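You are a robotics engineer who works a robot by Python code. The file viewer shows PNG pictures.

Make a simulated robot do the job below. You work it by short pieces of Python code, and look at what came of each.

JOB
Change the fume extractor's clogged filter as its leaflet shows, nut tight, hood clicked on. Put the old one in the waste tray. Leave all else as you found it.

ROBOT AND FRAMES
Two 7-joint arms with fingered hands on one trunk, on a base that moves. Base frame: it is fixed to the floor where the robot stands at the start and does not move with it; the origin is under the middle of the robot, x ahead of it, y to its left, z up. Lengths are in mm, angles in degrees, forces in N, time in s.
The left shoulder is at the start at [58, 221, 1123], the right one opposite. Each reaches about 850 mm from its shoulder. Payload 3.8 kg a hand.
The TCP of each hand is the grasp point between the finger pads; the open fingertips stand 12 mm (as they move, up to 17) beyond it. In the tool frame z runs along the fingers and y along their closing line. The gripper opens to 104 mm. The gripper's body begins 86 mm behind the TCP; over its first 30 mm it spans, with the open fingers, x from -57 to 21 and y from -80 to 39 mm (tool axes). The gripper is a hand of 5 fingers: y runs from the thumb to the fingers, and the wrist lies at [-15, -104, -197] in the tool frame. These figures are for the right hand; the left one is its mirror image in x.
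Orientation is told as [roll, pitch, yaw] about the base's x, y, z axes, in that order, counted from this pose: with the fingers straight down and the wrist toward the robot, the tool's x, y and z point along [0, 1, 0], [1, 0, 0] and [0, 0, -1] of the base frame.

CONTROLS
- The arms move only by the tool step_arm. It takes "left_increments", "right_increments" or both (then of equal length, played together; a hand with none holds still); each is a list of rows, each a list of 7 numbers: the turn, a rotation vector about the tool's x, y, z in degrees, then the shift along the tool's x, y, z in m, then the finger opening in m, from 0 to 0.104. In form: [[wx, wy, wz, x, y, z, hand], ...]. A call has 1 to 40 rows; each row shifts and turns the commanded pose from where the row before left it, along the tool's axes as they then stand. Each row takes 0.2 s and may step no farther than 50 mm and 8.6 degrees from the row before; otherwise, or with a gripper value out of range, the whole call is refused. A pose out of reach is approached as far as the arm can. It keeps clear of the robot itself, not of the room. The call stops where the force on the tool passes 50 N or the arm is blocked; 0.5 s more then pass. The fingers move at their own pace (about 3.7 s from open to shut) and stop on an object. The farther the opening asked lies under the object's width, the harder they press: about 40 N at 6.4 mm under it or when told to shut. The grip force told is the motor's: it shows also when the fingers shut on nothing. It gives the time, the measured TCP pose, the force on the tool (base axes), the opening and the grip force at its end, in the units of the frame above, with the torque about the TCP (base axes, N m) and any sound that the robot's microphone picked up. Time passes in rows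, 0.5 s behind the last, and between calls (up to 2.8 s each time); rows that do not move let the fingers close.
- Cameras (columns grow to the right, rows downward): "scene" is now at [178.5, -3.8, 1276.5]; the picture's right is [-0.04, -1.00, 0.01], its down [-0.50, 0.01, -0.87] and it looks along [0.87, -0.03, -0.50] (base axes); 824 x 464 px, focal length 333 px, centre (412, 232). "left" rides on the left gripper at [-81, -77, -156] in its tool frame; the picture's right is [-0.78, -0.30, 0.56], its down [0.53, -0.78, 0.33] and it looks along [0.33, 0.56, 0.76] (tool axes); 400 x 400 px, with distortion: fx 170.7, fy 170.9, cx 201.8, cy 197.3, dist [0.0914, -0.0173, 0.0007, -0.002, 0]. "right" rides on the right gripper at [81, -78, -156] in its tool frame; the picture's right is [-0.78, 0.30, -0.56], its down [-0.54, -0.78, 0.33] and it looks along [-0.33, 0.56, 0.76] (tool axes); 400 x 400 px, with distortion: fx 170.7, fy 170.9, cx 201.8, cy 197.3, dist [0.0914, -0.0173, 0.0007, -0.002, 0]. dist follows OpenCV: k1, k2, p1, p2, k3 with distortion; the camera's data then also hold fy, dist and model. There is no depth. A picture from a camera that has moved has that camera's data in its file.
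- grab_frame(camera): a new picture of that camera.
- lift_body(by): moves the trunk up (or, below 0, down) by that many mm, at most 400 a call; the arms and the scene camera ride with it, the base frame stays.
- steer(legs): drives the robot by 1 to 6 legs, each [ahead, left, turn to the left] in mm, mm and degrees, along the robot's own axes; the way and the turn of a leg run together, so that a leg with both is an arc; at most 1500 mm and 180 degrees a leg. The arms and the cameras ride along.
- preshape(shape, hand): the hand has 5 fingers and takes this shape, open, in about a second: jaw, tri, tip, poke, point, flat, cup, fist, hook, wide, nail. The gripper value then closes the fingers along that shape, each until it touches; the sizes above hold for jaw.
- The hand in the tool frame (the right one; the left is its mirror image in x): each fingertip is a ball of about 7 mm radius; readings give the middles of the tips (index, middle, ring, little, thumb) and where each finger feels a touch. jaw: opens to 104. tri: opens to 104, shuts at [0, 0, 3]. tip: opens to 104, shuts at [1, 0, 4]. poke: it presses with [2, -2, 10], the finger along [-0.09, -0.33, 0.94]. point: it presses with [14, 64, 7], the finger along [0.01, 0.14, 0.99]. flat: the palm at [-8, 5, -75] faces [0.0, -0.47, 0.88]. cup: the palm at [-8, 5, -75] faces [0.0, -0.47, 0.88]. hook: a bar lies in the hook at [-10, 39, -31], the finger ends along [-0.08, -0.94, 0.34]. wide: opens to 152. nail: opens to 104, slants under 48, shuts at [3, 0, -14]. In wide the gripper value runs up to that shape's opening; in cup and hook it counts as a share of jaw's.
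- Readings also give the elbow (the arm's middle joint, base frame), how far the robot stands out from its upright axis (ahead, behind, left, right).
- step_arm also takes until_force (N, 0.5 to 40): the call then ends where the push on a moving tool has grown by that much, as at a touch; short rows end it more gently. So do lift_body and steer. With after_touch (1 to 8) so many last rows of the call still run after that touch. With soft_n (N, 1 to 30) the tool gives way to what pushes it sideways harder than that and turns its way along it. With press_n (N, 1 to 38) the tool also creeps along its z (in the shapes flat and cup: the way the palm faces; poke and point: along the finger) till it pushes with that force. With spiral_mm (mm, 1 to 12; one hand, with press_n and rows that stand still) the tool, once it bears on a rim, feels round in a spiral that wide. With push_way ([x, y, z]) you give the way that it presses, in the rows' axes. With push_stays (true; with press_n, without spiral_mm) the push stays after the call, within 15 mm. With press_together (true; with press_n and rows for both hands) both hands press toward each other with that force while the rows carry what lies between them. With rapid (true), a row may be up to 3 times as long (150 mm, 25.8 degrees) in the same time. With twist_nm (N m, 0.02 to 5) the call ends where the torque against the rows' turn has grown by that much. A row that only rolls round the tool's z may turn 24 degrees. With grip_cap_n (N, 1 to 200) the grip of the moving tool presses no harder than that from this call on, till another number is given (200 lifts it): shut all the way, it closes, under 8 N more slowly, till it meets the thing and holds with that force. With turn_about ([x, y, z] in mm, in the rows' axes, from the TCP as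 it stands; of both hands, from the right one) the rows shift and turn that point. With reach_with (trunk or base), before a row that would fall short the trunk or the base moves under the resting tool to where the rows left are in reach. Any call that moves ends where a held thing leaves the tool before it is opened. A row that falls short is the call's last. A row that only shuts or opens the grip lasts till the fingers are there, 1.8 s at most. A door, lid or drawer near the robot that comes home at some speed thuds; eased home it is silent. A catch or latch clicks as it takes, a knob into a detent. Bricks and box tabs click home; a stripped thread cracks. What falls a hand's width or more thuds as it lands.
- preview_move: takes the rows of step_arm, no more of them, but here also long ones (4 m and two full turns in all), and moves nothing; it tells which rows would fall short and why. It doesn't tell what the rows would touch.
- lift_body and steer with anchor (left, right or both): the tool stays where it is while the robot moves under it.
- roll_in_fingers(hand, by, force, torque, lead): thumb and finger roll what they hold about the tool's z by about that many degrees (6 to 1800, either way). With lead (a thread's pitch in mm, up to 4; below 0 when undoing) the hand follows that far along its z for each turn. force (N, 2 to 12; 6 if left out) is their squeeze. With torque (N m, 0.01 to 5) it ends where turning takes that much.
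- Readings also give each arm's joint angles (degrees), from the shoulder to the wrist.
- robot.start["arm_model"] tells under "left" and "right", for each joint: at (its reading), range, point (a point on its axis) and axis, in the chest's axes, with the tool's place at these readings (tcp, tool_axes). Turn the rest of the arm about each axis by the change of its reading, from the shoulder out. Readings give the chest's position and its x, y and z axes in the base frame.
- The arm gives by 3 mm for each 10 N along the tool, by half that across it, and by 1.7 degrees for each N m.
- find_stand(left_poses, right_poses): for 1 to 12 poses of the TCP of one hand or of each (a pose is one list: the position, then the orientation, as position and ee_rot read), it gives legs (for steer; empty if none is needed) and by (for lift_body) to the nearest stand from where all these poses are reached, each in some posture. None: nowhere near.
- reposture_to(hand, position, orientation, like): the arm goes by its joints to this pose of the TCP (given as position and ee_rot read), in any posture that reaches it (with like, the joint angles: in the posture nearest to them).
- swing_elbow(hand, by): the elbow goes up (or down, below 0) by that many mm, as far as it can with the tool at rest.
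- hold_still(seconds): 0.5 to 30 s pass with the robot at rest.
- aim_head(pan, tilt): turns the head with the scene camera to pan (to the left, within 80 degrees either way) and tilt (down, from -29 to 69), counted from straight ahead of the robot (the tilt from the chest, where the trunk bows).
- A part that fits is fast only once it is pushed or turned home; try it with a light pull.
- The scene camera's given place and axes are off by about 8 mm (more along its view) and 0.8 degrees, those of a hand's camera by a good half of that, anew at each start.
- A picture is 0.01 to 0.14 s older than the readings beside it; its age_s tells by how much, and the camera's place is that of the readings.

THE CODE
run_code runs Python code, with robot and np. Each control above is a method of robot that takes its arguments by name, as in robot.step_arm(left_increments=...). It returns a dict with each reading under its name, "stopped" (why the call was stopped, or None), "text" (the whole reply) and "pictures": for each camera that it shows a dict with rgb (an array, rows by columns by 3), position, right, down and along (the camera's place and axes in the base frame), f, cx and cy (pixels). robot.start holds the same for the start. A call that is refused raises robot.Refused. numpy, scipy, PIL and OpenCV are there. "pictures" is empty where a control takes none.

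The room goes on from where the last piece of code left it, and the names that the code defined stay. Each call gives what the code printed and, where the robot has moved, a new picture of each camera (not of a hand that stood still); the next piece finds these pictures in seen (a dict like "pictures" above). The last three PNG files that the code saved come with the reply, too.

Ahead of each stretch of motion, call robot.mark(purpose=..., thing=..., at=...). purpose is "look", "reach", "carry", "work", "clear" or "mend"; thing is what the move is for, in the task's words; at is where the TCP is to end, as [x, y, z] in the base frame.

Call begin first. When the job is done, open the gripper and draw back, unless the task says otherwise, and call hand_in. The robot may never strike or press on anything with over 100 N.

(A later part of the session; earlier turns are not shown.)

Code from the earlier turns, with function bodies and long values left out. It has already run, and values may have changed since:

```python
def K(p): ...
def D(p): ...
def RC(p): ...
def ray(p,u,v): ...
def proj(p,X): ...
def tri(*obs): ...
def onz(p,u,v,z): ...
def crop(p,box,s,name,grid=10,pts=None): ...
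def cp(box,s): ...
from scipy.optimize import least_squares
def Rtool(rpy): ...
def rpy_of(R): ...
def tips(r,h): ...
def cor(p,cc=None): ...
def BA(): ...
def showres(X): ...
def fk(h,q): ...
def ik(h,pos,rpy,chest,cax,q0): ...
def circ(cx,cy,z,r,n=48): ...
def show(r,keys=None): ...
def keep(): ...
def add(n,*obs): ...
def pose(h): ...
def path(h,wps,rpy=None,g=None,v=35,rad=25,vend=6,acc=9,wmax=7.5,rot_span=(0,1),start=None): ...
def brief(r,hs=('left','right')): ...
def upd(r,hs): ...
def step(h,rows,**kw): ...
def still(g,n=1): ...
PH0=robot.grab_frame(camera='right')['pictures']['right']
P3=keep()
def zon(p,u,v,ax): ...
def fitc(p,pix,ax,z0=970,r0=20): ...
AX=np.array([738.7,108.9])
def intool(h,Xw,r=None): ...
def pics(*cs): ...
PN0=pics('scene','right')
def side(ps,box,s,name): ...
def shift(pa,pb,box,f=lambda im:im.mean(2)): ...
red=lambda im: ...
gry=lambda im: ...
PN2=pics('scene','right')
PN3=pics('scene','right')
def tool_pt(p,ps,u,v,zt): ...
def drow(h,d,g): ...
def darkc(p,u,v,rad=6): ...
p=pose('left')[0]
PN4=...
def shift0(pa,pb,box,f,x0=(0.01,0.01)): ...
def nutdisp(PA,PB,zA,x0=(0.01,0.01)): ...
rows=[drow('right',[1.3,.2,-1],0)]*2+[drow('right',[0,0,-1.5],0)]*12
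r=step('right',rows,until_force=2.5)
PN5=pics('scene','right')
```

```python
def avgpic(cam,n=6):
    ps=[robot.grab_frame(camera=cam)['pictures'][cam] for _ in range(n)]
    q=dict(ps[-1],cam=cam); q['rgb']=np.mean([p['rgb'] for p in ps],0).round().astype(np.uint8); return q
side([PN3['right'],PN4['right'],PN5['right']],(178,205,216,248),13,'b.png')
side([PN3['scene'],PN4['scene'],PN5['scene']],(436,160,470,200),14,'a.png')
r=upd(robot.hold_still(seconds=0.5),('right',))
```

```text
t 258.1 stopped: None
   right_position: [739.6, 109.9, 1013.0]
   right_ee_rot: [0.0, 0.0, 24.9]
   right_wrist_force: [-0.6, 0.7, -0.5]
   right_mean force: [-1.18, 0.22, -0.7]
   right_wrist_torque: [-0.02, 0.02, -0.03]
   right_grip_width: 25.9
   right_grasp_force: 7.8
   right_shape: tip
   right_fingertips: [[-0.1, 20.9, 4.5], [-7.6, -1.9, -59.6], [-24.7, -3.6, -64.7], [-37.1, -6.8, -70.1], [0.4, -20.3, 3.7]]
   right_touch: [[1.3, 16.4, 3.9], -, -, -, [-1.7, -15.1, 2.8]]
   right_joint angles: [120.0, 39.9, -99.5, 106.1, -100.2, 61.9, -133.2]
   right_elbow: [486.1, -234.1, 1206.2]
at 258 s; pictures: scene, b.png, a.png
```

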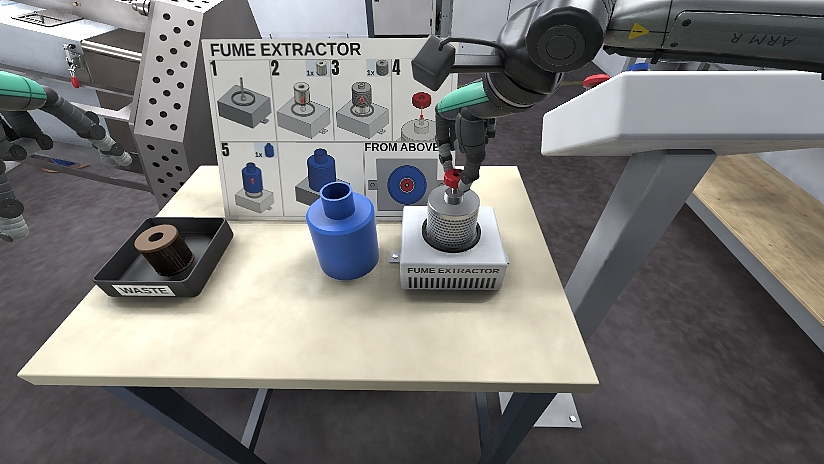

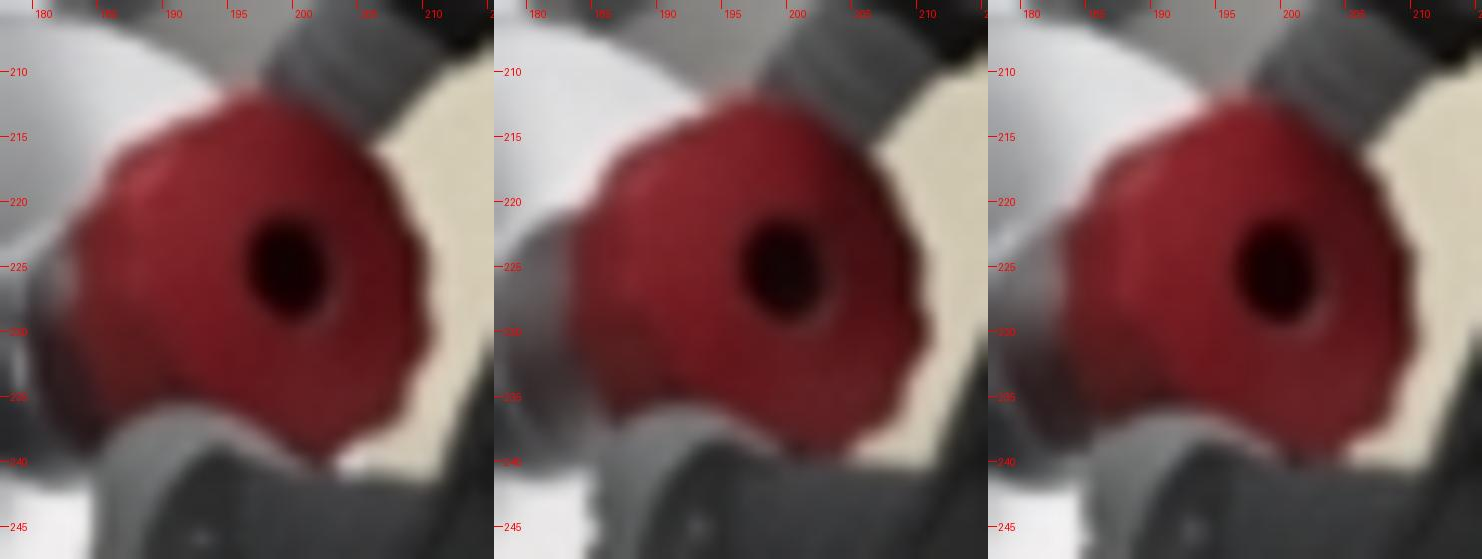

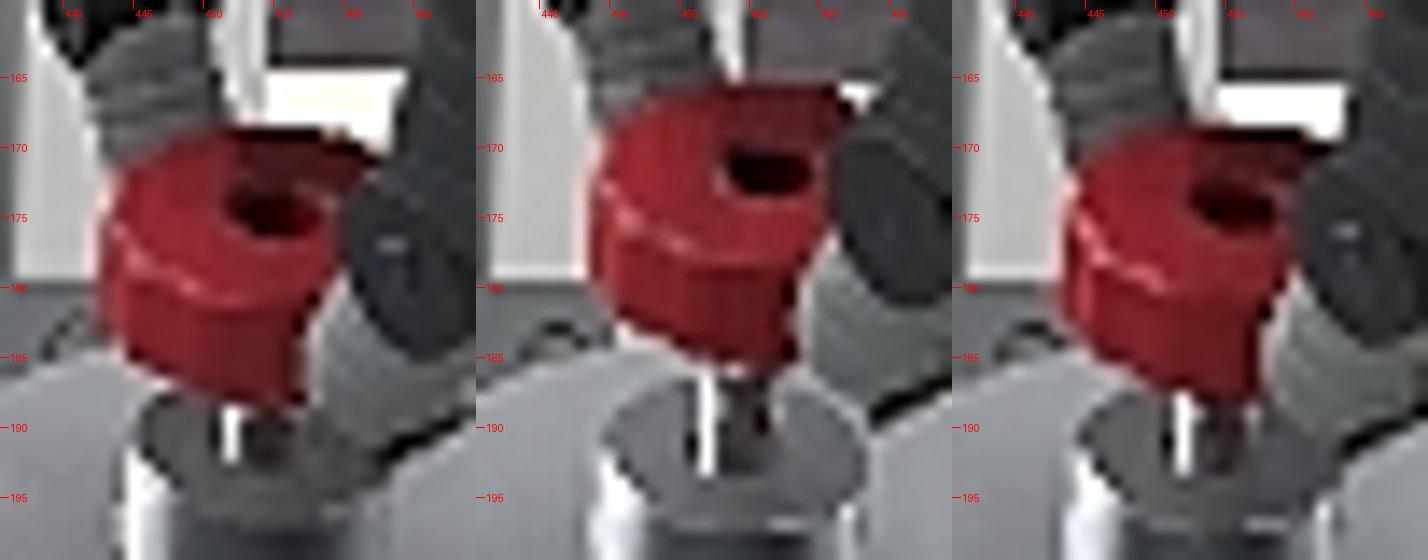

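```python
rows=[drow('right',[-.7,.3,-.3],0)]+[drow('right',[0,0,-1],0)]*11
r=step('right',rows,until_force=3.5)
PN6=pics('scene','right')
print(nutdisp(PN2,PN6,1005,(0.1,-1)))
side([PN2['scene'],PN5['scene'],PN6['scene']],(436,160,470,205),14,'a.png')
side([PN2['right'],PN5['right'],PN6['right']],(174,205,216,248),12,'b.png')
```

```text
t 260.9 stopped: stopped in row 12 (right hand): the force on the tool changed by as much as was asked; the commanded pose now lies on the row's line, as far along as the tool got
   right_position: [739.4, 109.2, 1004.7]
   right_ee_rot: [-0.1, -0.1, 24.9]
   right_wrist_force: [-0.7, -0.3, 2.2]
   right_wrist_torque: [-0.01, 0.0, 0.01]
   right_grip_width: 25.4
   right_grasp_force: 7.8
   right_shape: tip
   right_fingertips: [[-0.1, 20.9, 4.5], [-7.6, -1.9, -59.6], [-24.7, -3.6, -64.7], [-37.1, -6.8, -70.1], [0.4, -20.3, 3.7]]
   right_touch: [[0.0, 16.2, 4.3], -, -, -, [-0.5, -15.1, 3.5]]
   right_joint angles: [119.3, 40.1, -99.9, 106.6, -101.3, 61.3, -132.5]
   right_elbow: [487.4, -232.8, 1201.1]
   right joints allow a turn about the tool's z of: [150.0, -20.0]
   stopped in row 12 (right hand): the force on the tool changed by as much as was asked; the commanded pose now lies on the row's line, as far along as the tool got
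(array([-0.65,  0.39,  0.85]), array([-0.28, -0.25]), array([ 0.33, -0.1 ]), array([ 0.07, -0.  ,  0.04,  0.06]))
at 261 s; pictures: scene, right, a.png, b.png
```

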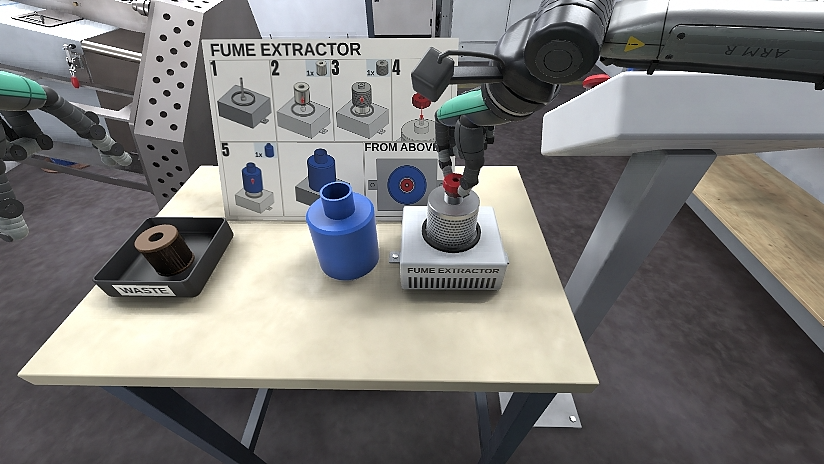

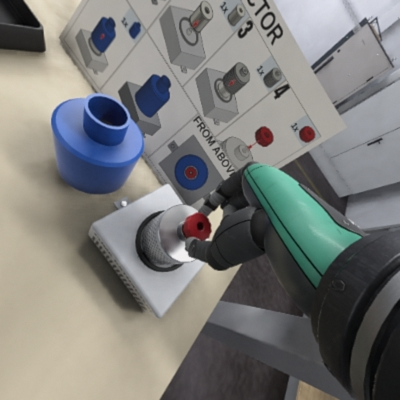

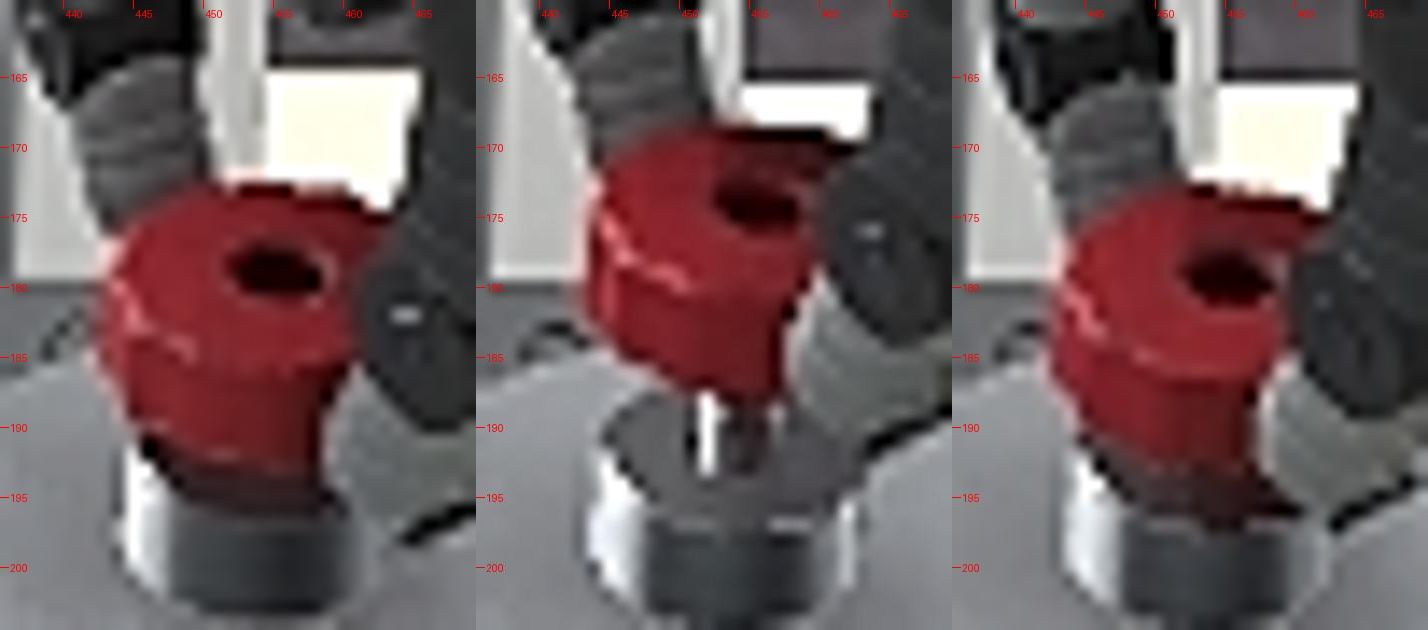

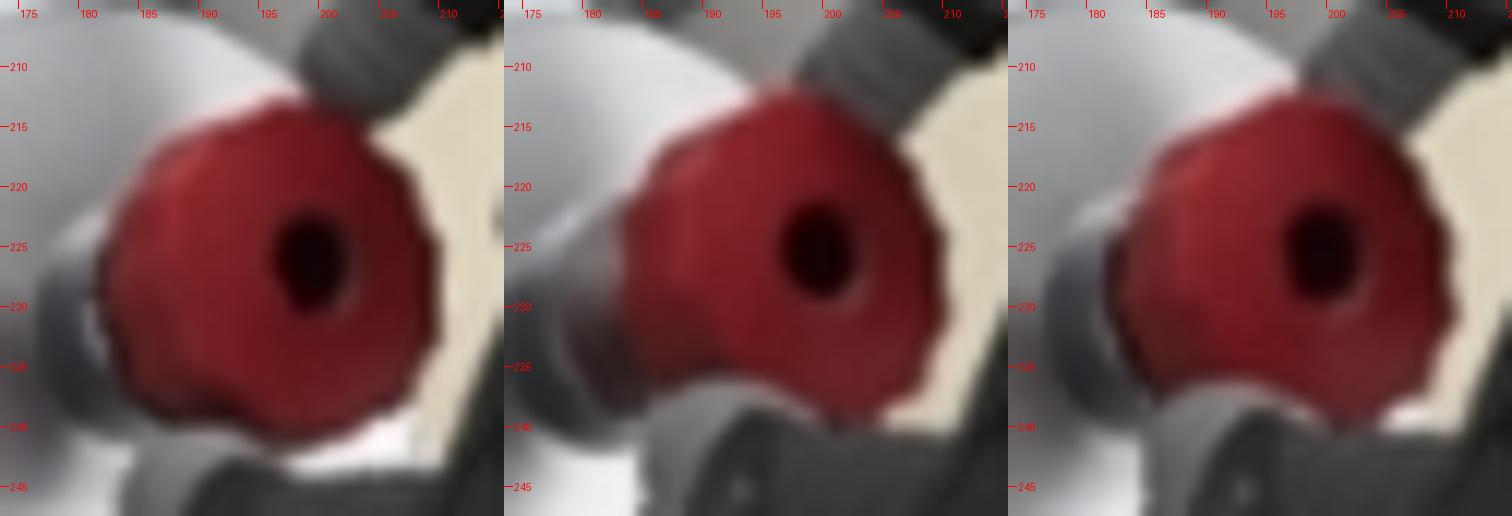

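```python
robot.mark(purpose="work",thing="nut",at=[739,109.3,1000.5])
r=upd(robot.roll_in_fingers(hand='right',by=540,force=7,lead=1.25),('right',))
PN7=pics('scene','right')
print('vs start',nutdisp(PN0,PN7,1002,(0.1,-1)),'vs last',nutdisp(PN6,PN7,1005,(0.1,1)))
side([PN0['scene'],PN6['scene'],PN7['scene']],(436,160,470,205),14,'a.png')
side([PN0['right'],PN6['right'],PN7['right']],(174,205,216,248),12,'b.png')
```

```text
t 289.1 stopped: None
   right_position: [739.8, 109.7, 1002.2]
   right_ee_rot: [-0.1, -0.1, 24.9]
   right_wrist_force: [0.7, 0.2, 0.3]
   right_wrist_torque: [-0.02, 0.0, 0.0]
   right_grip_width: 32.1
   right_grasp_force: 0.0
   right_shape: tip
   right_fingertips: [[6.3, 24.3, 3.8], [-8.2, -3.4, -52.8], [-24.9, -4.6, -59.3], [-36.6, -7.0, -65.9], [-6.5, -23.5, 2.9]]
   right_joint angles: [119.1, 40.0, -100.0, 106.6, -101.5, 61.2, -132.4]
   right_elbow: [489.0, -233.0, 1200.4]
   fingers rolled: 539.0
   strokes: 14
vs start (array([0.68, 0.32, 0.11]), array([ 0.06, -0.37]), array([-0.12,  0.84]), array([-0.34,  0.01, -0.2 , -0.28])) vs last (array([ 0.33,  0.17, -3.04]), array([0.13, 1.77]), array([0.86, 0.41]), array([-0.46,  0.01, -0.28, -0.38]))
at 289 s; pictures: scene, right, a.png, b.png
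```

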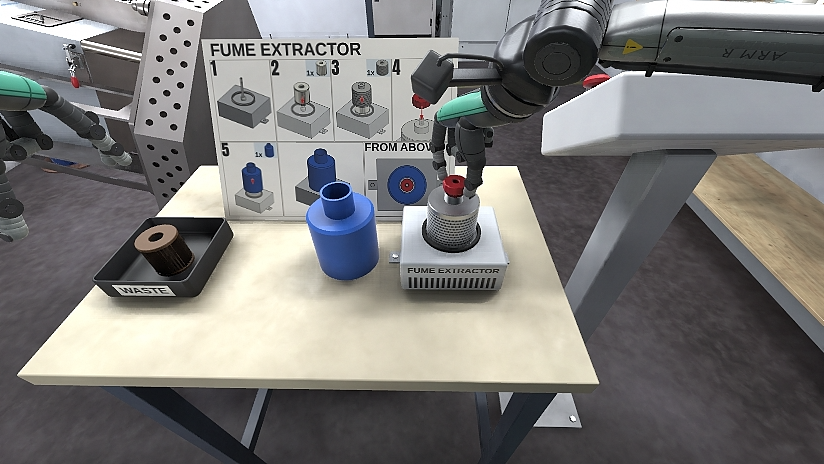

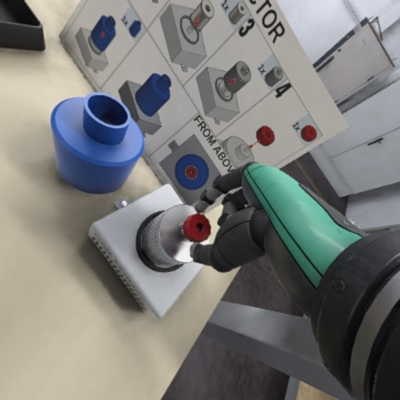

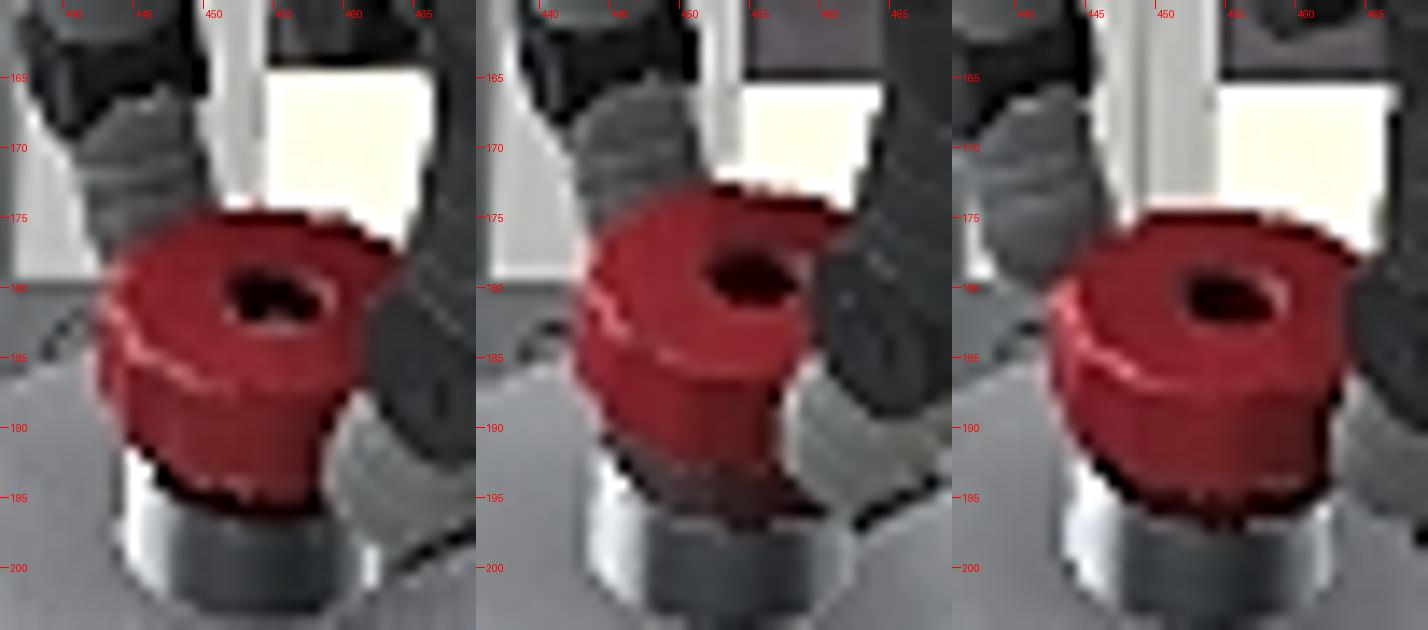

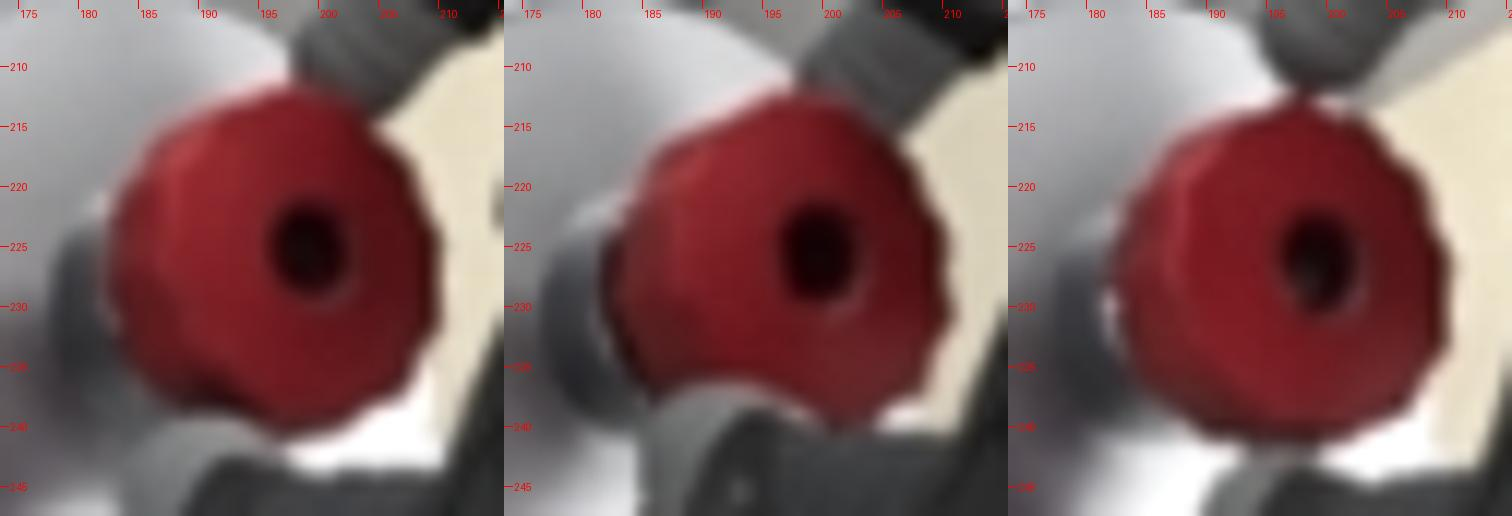

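```python
r=upd(robot.roll_in_fingers(hand='right',by=720,force=11,lead=1.5),('right',))
PN8=pics('scene','right')
print('vs start',nutdisp(PN0,PN8,1002,(0.1,-.1)),'vs last',nutdisp(PN7,PN8,1002,(0.1,.1)))
side([PN0['scene'],PN7['scene'],PN8['scene']],(436,160,470,205),14,'a.png')
side([PN0['right'],PN7['right'],PN8['right']],(174,205,216,248),12,'b.png')
```

```text
t 341.0 stopped: it turns too hard, or the strokes slip, at about 0.38 N m
   right_position: [736.4, 111.9, 998.3]
   right_ee_rot: [0.1, -1.0, -19.2]
   right_wrist_force: [1.1, -0.5, 0.1]
   right_mean force: [-2.12, -3.67, -0.84]
   right_wrist_torque: [0.02, 0.02, 0.02]
   right_grip_width: 40.6
   right_grasp_force: 0.1
   right_shape: tip
   right_fingertips: [[0.3, 28.0, 4.3], [-8.3, -3.6, -48.2], [-25.2, -7.0, -58.2], [-35.8, -7.2, -65.4], [0.0, -27.4, 2.4]]
   right_joint angles: [119.9, 27.0, -100.6, 104.1, -110.6, 88.3, -83.4]
   right_elbow: [517.1, -177.3, 1213.7]
   fingers rolled: 494.0
   strokes: 14
   stopped: it turns too hard, or the strokes slip, at about 0.38 N m
vs start (array([-5.87, -4.87,  6.18]), array([ 9.6 , -1.43]), array([ 3.11, -1.32]), array([-5.13,  0.09, -3.  , -4.22])) vs last (array([-6.88, -4.43,  5.87]), array([ 8.66, -0.81]), array([ 3.65, -2.16]), array([-4.48,  0.11, -2.65, -3.67]))
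at 341 s; pictures: scene, right, a.png, b.png
```

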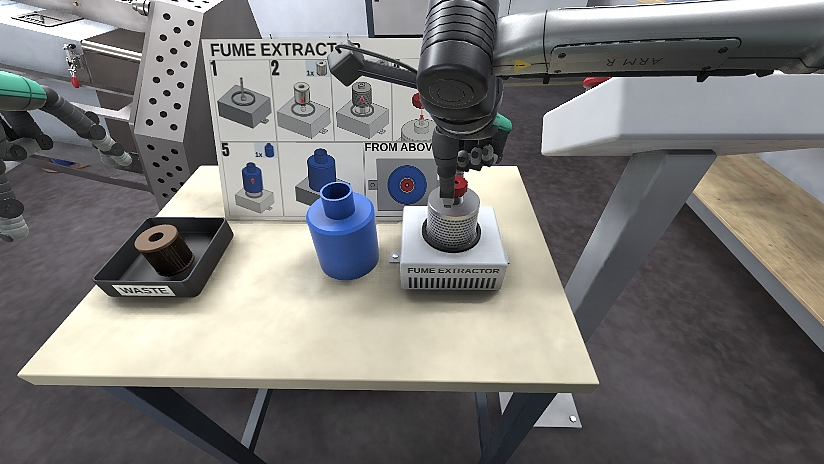

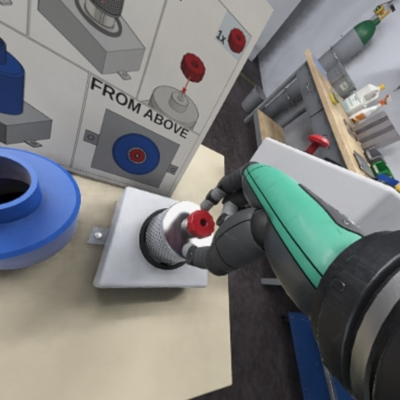

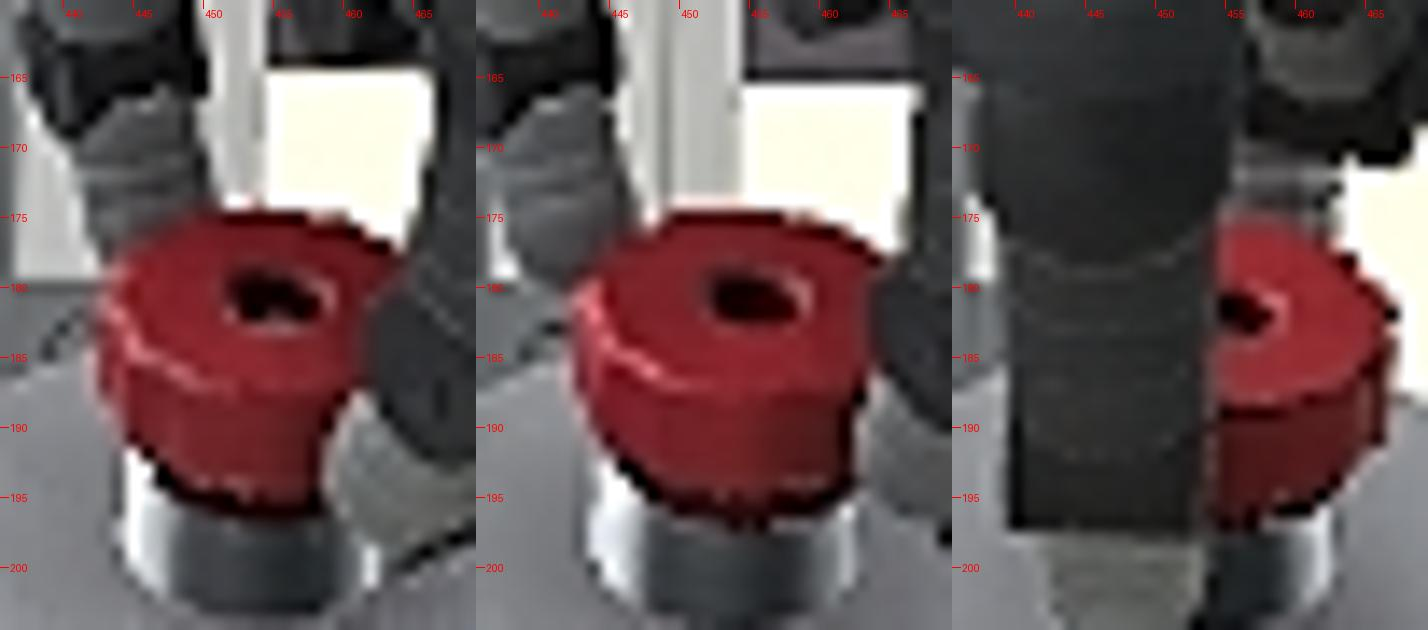

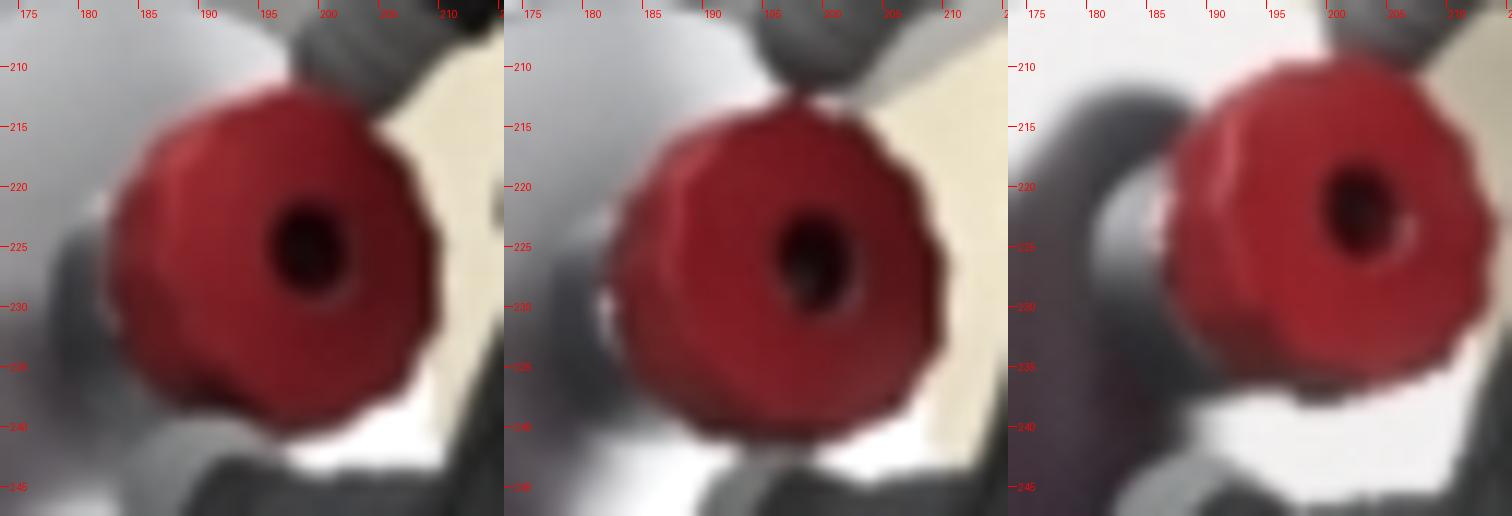

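```python
robot.mark(purpose="clear",thing="nut",at=[737,112,1040])
p=pose('right')[0]
rows=path('right',[[p[0]+1,p[1]-1,1048],[744.5,273,1048],[744.5,273,1020]],[0,0,42],g=104,v=30,rad=[22,20],rot_span=(.12,1),vend=5)
pv=robot.preview_move(right_increments=rows+[[0,0,0,0,0,.05,.06]])['text'];print(len(rows),pv)
if 'every row is in reach' in pv:
    robot.mark(purpose="reach",thing="hood",at=[744.5,273,968])
    r=step('right',rows)
    r=upd(robot.preshape(shape='tri',hand='right'),('right',))
    P10=pics('scene','right')
    side([P3['scene'],P10['scene']],(420,165,485,225),11,'a.png')
    print('nut',shift0(P3['scene'],P10['scene'],(440,171,470,198),red),'ring',shift0(P3['scene'],P10['scene'],(418,236,485,258),gry),'box',shift0(P3['scene'],P10['scene'],(405,262,495,288),gry))
    M=np.vstack([circ(744.5,273,986.5,21.7),circ(744.5,273,946.5,48)])
    crop(P10['right'],(110,175,235,300),8,'b.png',pts=proj(cor(P10['right']),M))
    crop(P10['scene'],(290,130,400,285),7,'c.png',pts=proj(cor(P10['scene']),M))
```

```text
16 every row is in reach
right fingertips at the last pose, as now bent (base frame): [[764.0, 292.0, 965.0], [746.0, 265.0, 1017.0], [755.0, 250.0, 1027.0], [762.0, 241.0, 1034.0], [723.0, 255.0, 966.0]]
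t 344.9 stopped: None
   right_position: [744.3, 274.5, 1019.1]
   right_ee_rot: [0.2, 0.3, 42.2]
   right_wrist_force: [0.5, -0.5, -0.7]
   right_wrist_torque: [0.0, 0.01, 0.02]
   right_grip_width: 98.6
   right_grasp_force: 0.1
   right_shape: tip
   right_fingertips: [[0.4, 57.8, 2.0], [-7.5, -3.8, -47.0], [-26.0, -7.6, -56.2], [-35.7, -8.6, -62.4], [-0.3, -59.7, 1.8]]
   right_joint angles: [111.1, 12.9, -89.2, 82.9, -97.8, 62.8, -147.6]
   right_elbow: [544.5, -106.5, 1181.5]
   right joints allow a turn about the tool's z of: [100.0, -10.0]
t 345.8 stopped: None
   right_position: [744.4, 274.4, 1019.5]
   right_ee_rot: [0.2, 0.3, 42.2]
   right_wrist_force: [0.9, 0.0, 1.0]
   right_wrist_torque: [0.0, 0.01, 0.01]
   right_grip_width: 97.8
   right_grasp_force: 0.2
   right_shape: tri
   right_fingertips: [[8.6, 57.2, 3.8], [-9.7, 53.2, 4.4], [-26.0, -7.6, -56.2], [-35.7, -8.6, -62.4], [-0.3, -59.7, 1.8]]
   right_joint angles: [111.2, 13.0, -89.1, 82.9, -97.8, 62.8, -147.5]
   right_elbow: [544.5, -106.5, 1181.5]
nut [-0.04219925  0.91994864] ring [-0.00411071  0.50553624] box [-0.06712424  0.58290069]
at 346 s; pictures: scene, right, a.png, b.png, c.png
```

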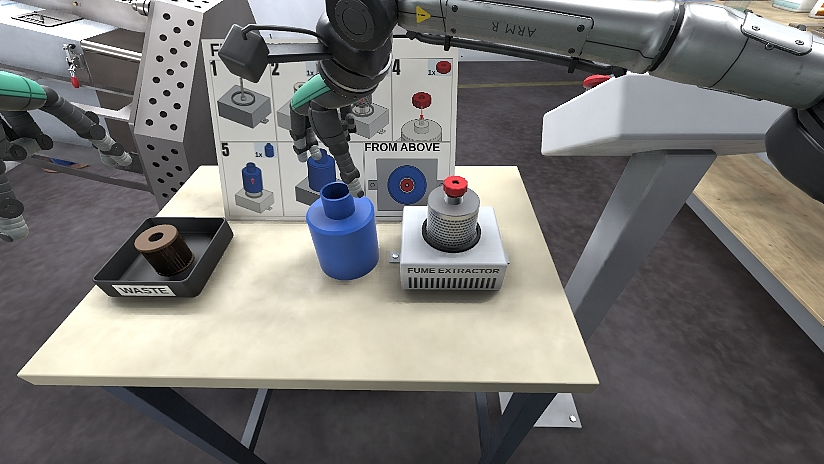

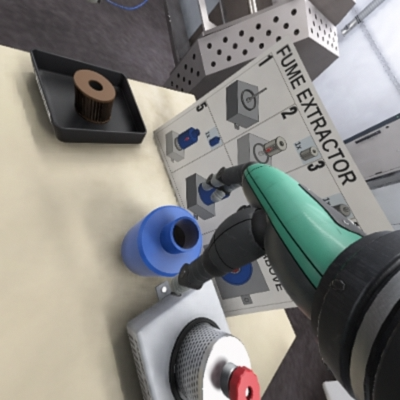

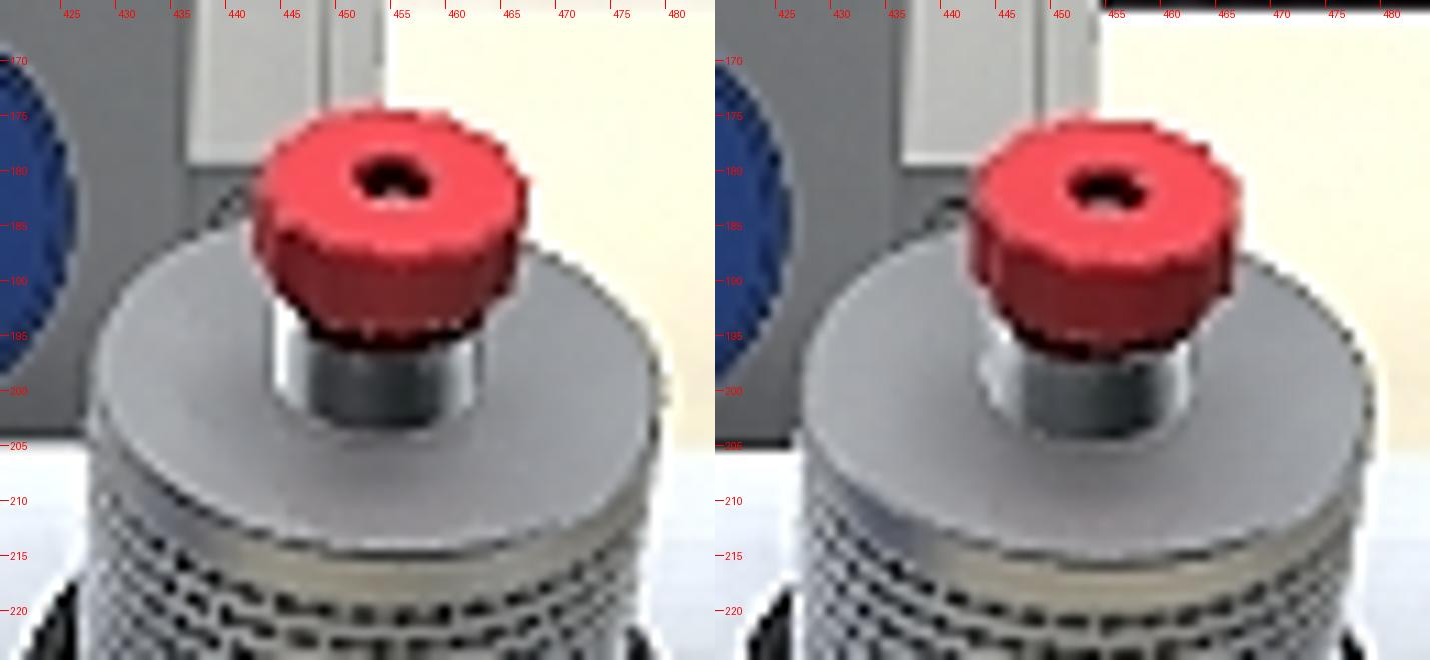

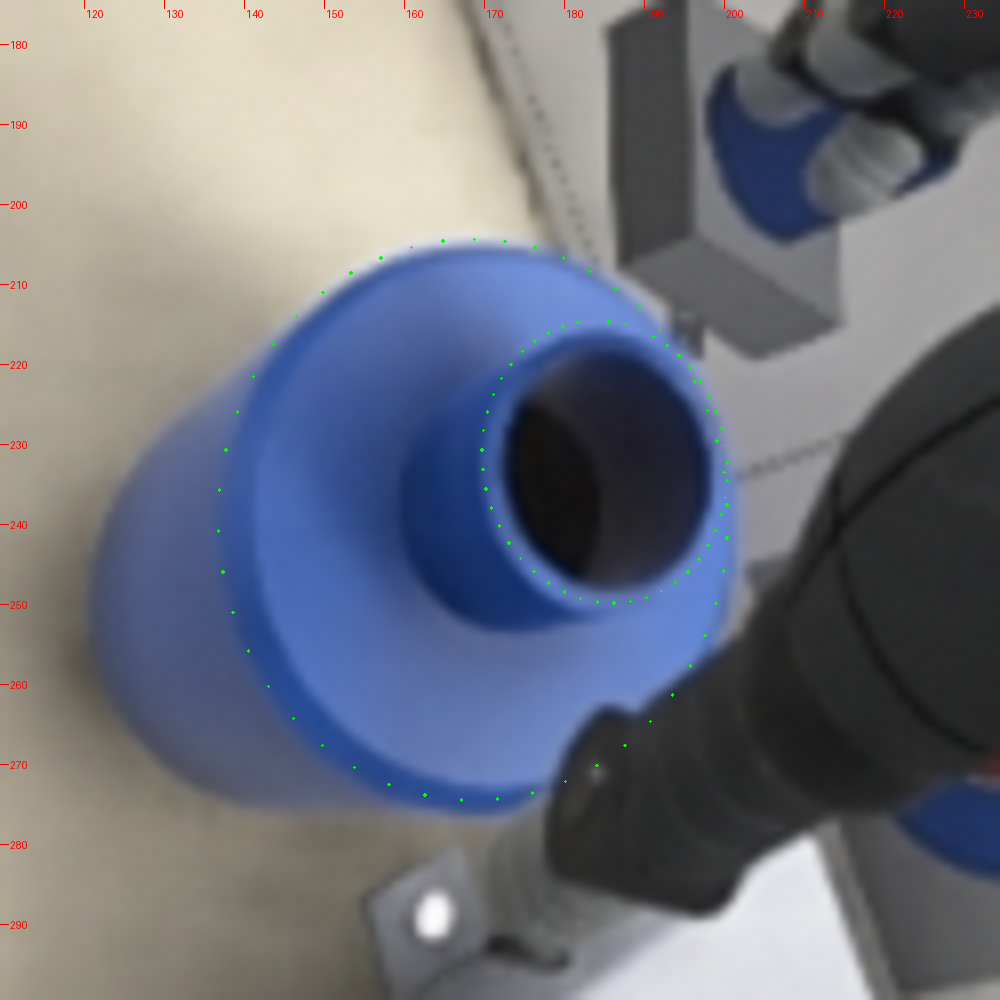

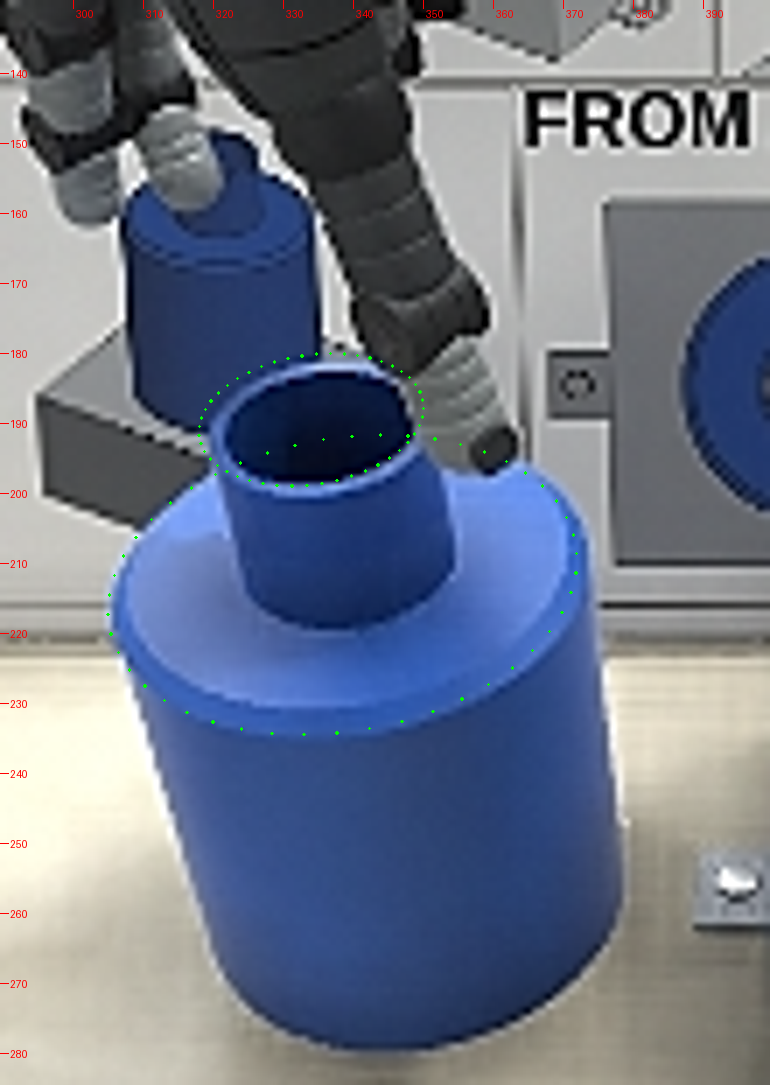

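```python
r=step('right',path('right',[[744,272.2,968.3]],[0,0,42.2],g=58,v=10,vend=4))
r=step('right',still(0),grip_cap_n=35)
if r['right_grasp_force']<25: r=step('right',still(0,2))
HG=pose('right'); PH1=pics('scene','right')
side([PH0,PH1['right']],(115,180,235,290),6,'b.png')
```

```text
t 347.5 stopped: None
   right_position: [743.2, 270.4, 966.2]
   right_ee_rot: [-0.1, 0.0, 42.1]
   right_wrist_force: [-0.3, -0.4, -0.1]
   right_wrist_torque: [-0.01, -0.01, -0.04]
   right_grip_width: 56.4
   right_grasp_force: 0.1
   right_shape: tri
   right_fingertips: [[9.1, 35.5, 3.5], [-9.0, 36.3, 4.6], [-26.0, -7.6, -56.2], [-36.1, -6.9, -60.9], [-0.5, -37.6, 2.2]]
   right_joint angles: [107.2, 14.4, -92.6, 86.2, -103.1, 58.2, -144.5]
   right_elbow: [541.8, -113.9, 1162.6]
   right joints allow a turn about the tool's z of: [100.0, -10.0]
t 349.0 stopped: None
   right_position: [743.5, 270.6, 965.9]
   right_ee_rot: [-0.1, 0.0, 42.1]
   right_wrist_force: [0.7, -0.5, 0.8]
   right_mean force: [-0.18, 0.09, 0.04]
   right_wrist_torque: [0.0, 0.02, -0.03]
   right_grip_width: 31.3
   right_grasp_force: 34.4
   right_shape: tri
   right_fingertips: [[9.1, 23.8, 3.8], [-8.6, 24.4, 4.5], [-24.5, -6.5, -59.6], [-36.5, -6.5, -66.0], [-0.4, -25.8, 3.0]]
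   right_touch: [[7.8, 21.2, 3.9], [-7.4, 20.7, 4.3], -, -, [0.2, -20.6, 3.2]]
   right_joint angles: [107.2, 14.4, -92.7, 86.1, -103.2, 58.2, -144.5]
   right_elbow: [541.8, -113.9, 1162.6]
   right joints allow a turn about the tool's z of: [100.0, -10.0]
at 349 s; pictures: scene, right, b.png
```

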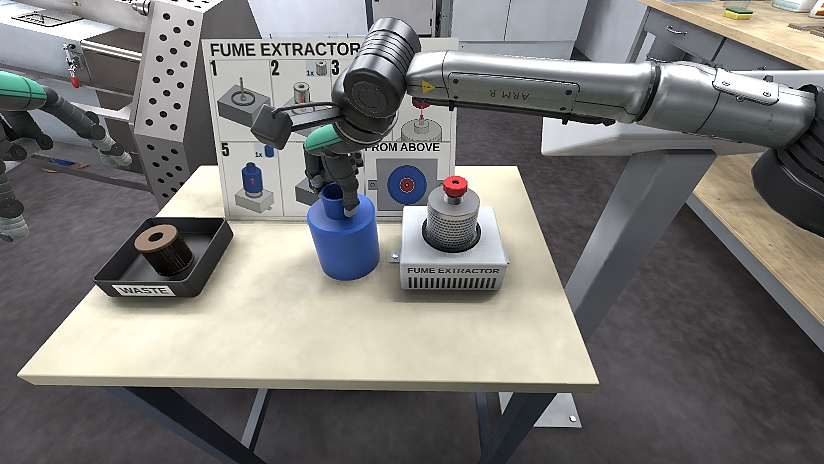

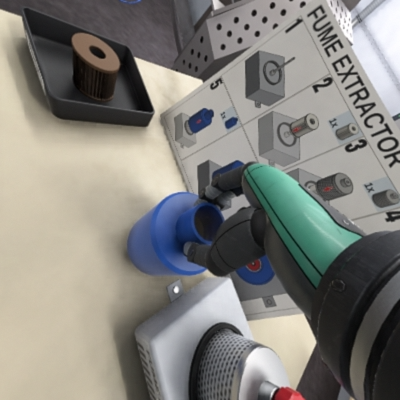

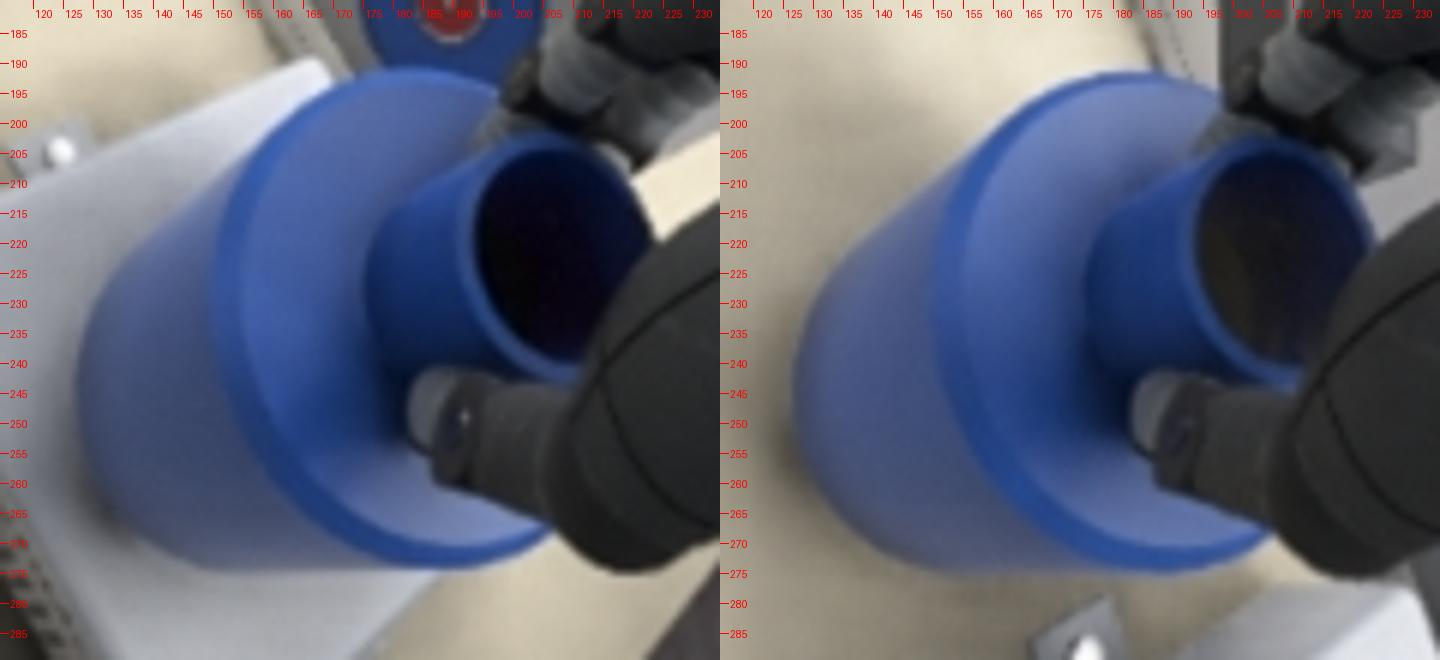

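```python
robot.mark(purpose="carry",thing="hood",at=[738.8,109.5,1026])
p=HG[0]
rows=path('right',[[p[0],p[1],1160],[738.8,109.5,1160],[738.8,109.5,1105]],[0,-0.1,30],g=0,v=30,rad=[40,25],vend=6,rot_span=(.3,.85))
print(robot.preview_move(right_increments=rows)['text'])
r=step('right',rows)
if not r['stopped']:
    r=step('right',path('right',[[738.8,109.5,1092],[738.8,109.5,1044]],[0,-0.1,30],g=0,v=7,vend=5),until_force=5)
PH2=pics('scene','right'); zc=pose('right')[0][2]
M=np.vstack([circ(*AX,zc+19,21.7),circ(*AX,zc-21,48),circ(*AX,zc-117,48),circ(*AX,912,44.3)])
crop(PH2['right'],(105,175,235,300),8,'b.png',pts=proj(cor(PH2['right']),M))
crop(PH2['scene'],(400,120,510,270),7,'a.png',pts=proj(cor(PH2['scene']),M))
```

```text
every row is in reach
right fingertips at the last pose, as now bent (base frame): [[754.0, 130.0, 1103.0], [763.0, 115.0, 1103.0], [744.0, 85.0, 1167.0], [749.0, 75.0, 1173.0], [715.0, 97.0, 1104.0]]
t 352.8 stopped: None
   right_position: [737.8, 109.4, 1106.6]
   right_ee_rot: [0.0, -0.1, 29.7]
   right_wrist_force: [0.5, 0.8, -0.8]
   right_wrist_torque: [-0.05, 0.01, 0.01]
   right_grip_width: 29.3
   right_grasp_force: 35.6
   right_shape: tri
   right_fingertips: [[9.9, 25.3, 4.0], [-8.6, 24.4, 4.5], [-24.9, -4.0, -65.3], [-36.9, -5.9, -70.7], [3.7, -26.1, 2.9]]
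   right_touch: [[9.0, 20.3, 3.4], [-7.5, 20.2, 3.9], -, -, [0.4, -20.4, 3.0]]
   right_joint angles: [119.2, 37.9, -84.3, 98.3, -92.1, 73.9, -145.7]
   right_elbow: [490.9, -227.1, 1209.6]
   right joints allow a turn about the tool's z of: [130.0, -20.0]
t 355.7 stopped: None
   right_position: [739.6, 109.9, 1043.3]
   right_ee_rot: [0.1, 0.0, 30.2]
   right_wrist_force: [-0.3, -0.5, -1.2]
   right_wrist_torque: [0.0, 0.0, 0.01]
   right_grip_width: 28.2
   right_grasp_force: 35.1
   right_shape: tri
   right_fingertips: [[8.0, 25.3, 4.2], [-9.8, 23.6, 5.3], [-24.9, -4.0, -65.3], [-36.9, -5.9, -70.7], [-0.6, -26.4, 2.6]]
   right_touch: [[7.9, 21.5, 4.3], [-9.0, 20.9, 4.1], -, -, [-1.3, -20.6, 3.4]]
   right_joint angles: [113.6, 40.2, -87.4, 103.4, -98.1, 68.3, -143.0]
   right_elbow: [492.4, -233.1, 1186.2]
   right joints allow a turn about the tool's z of: [150.0, -20.0]
at 356 s; pictures: scene, right, b.png, a.png
```

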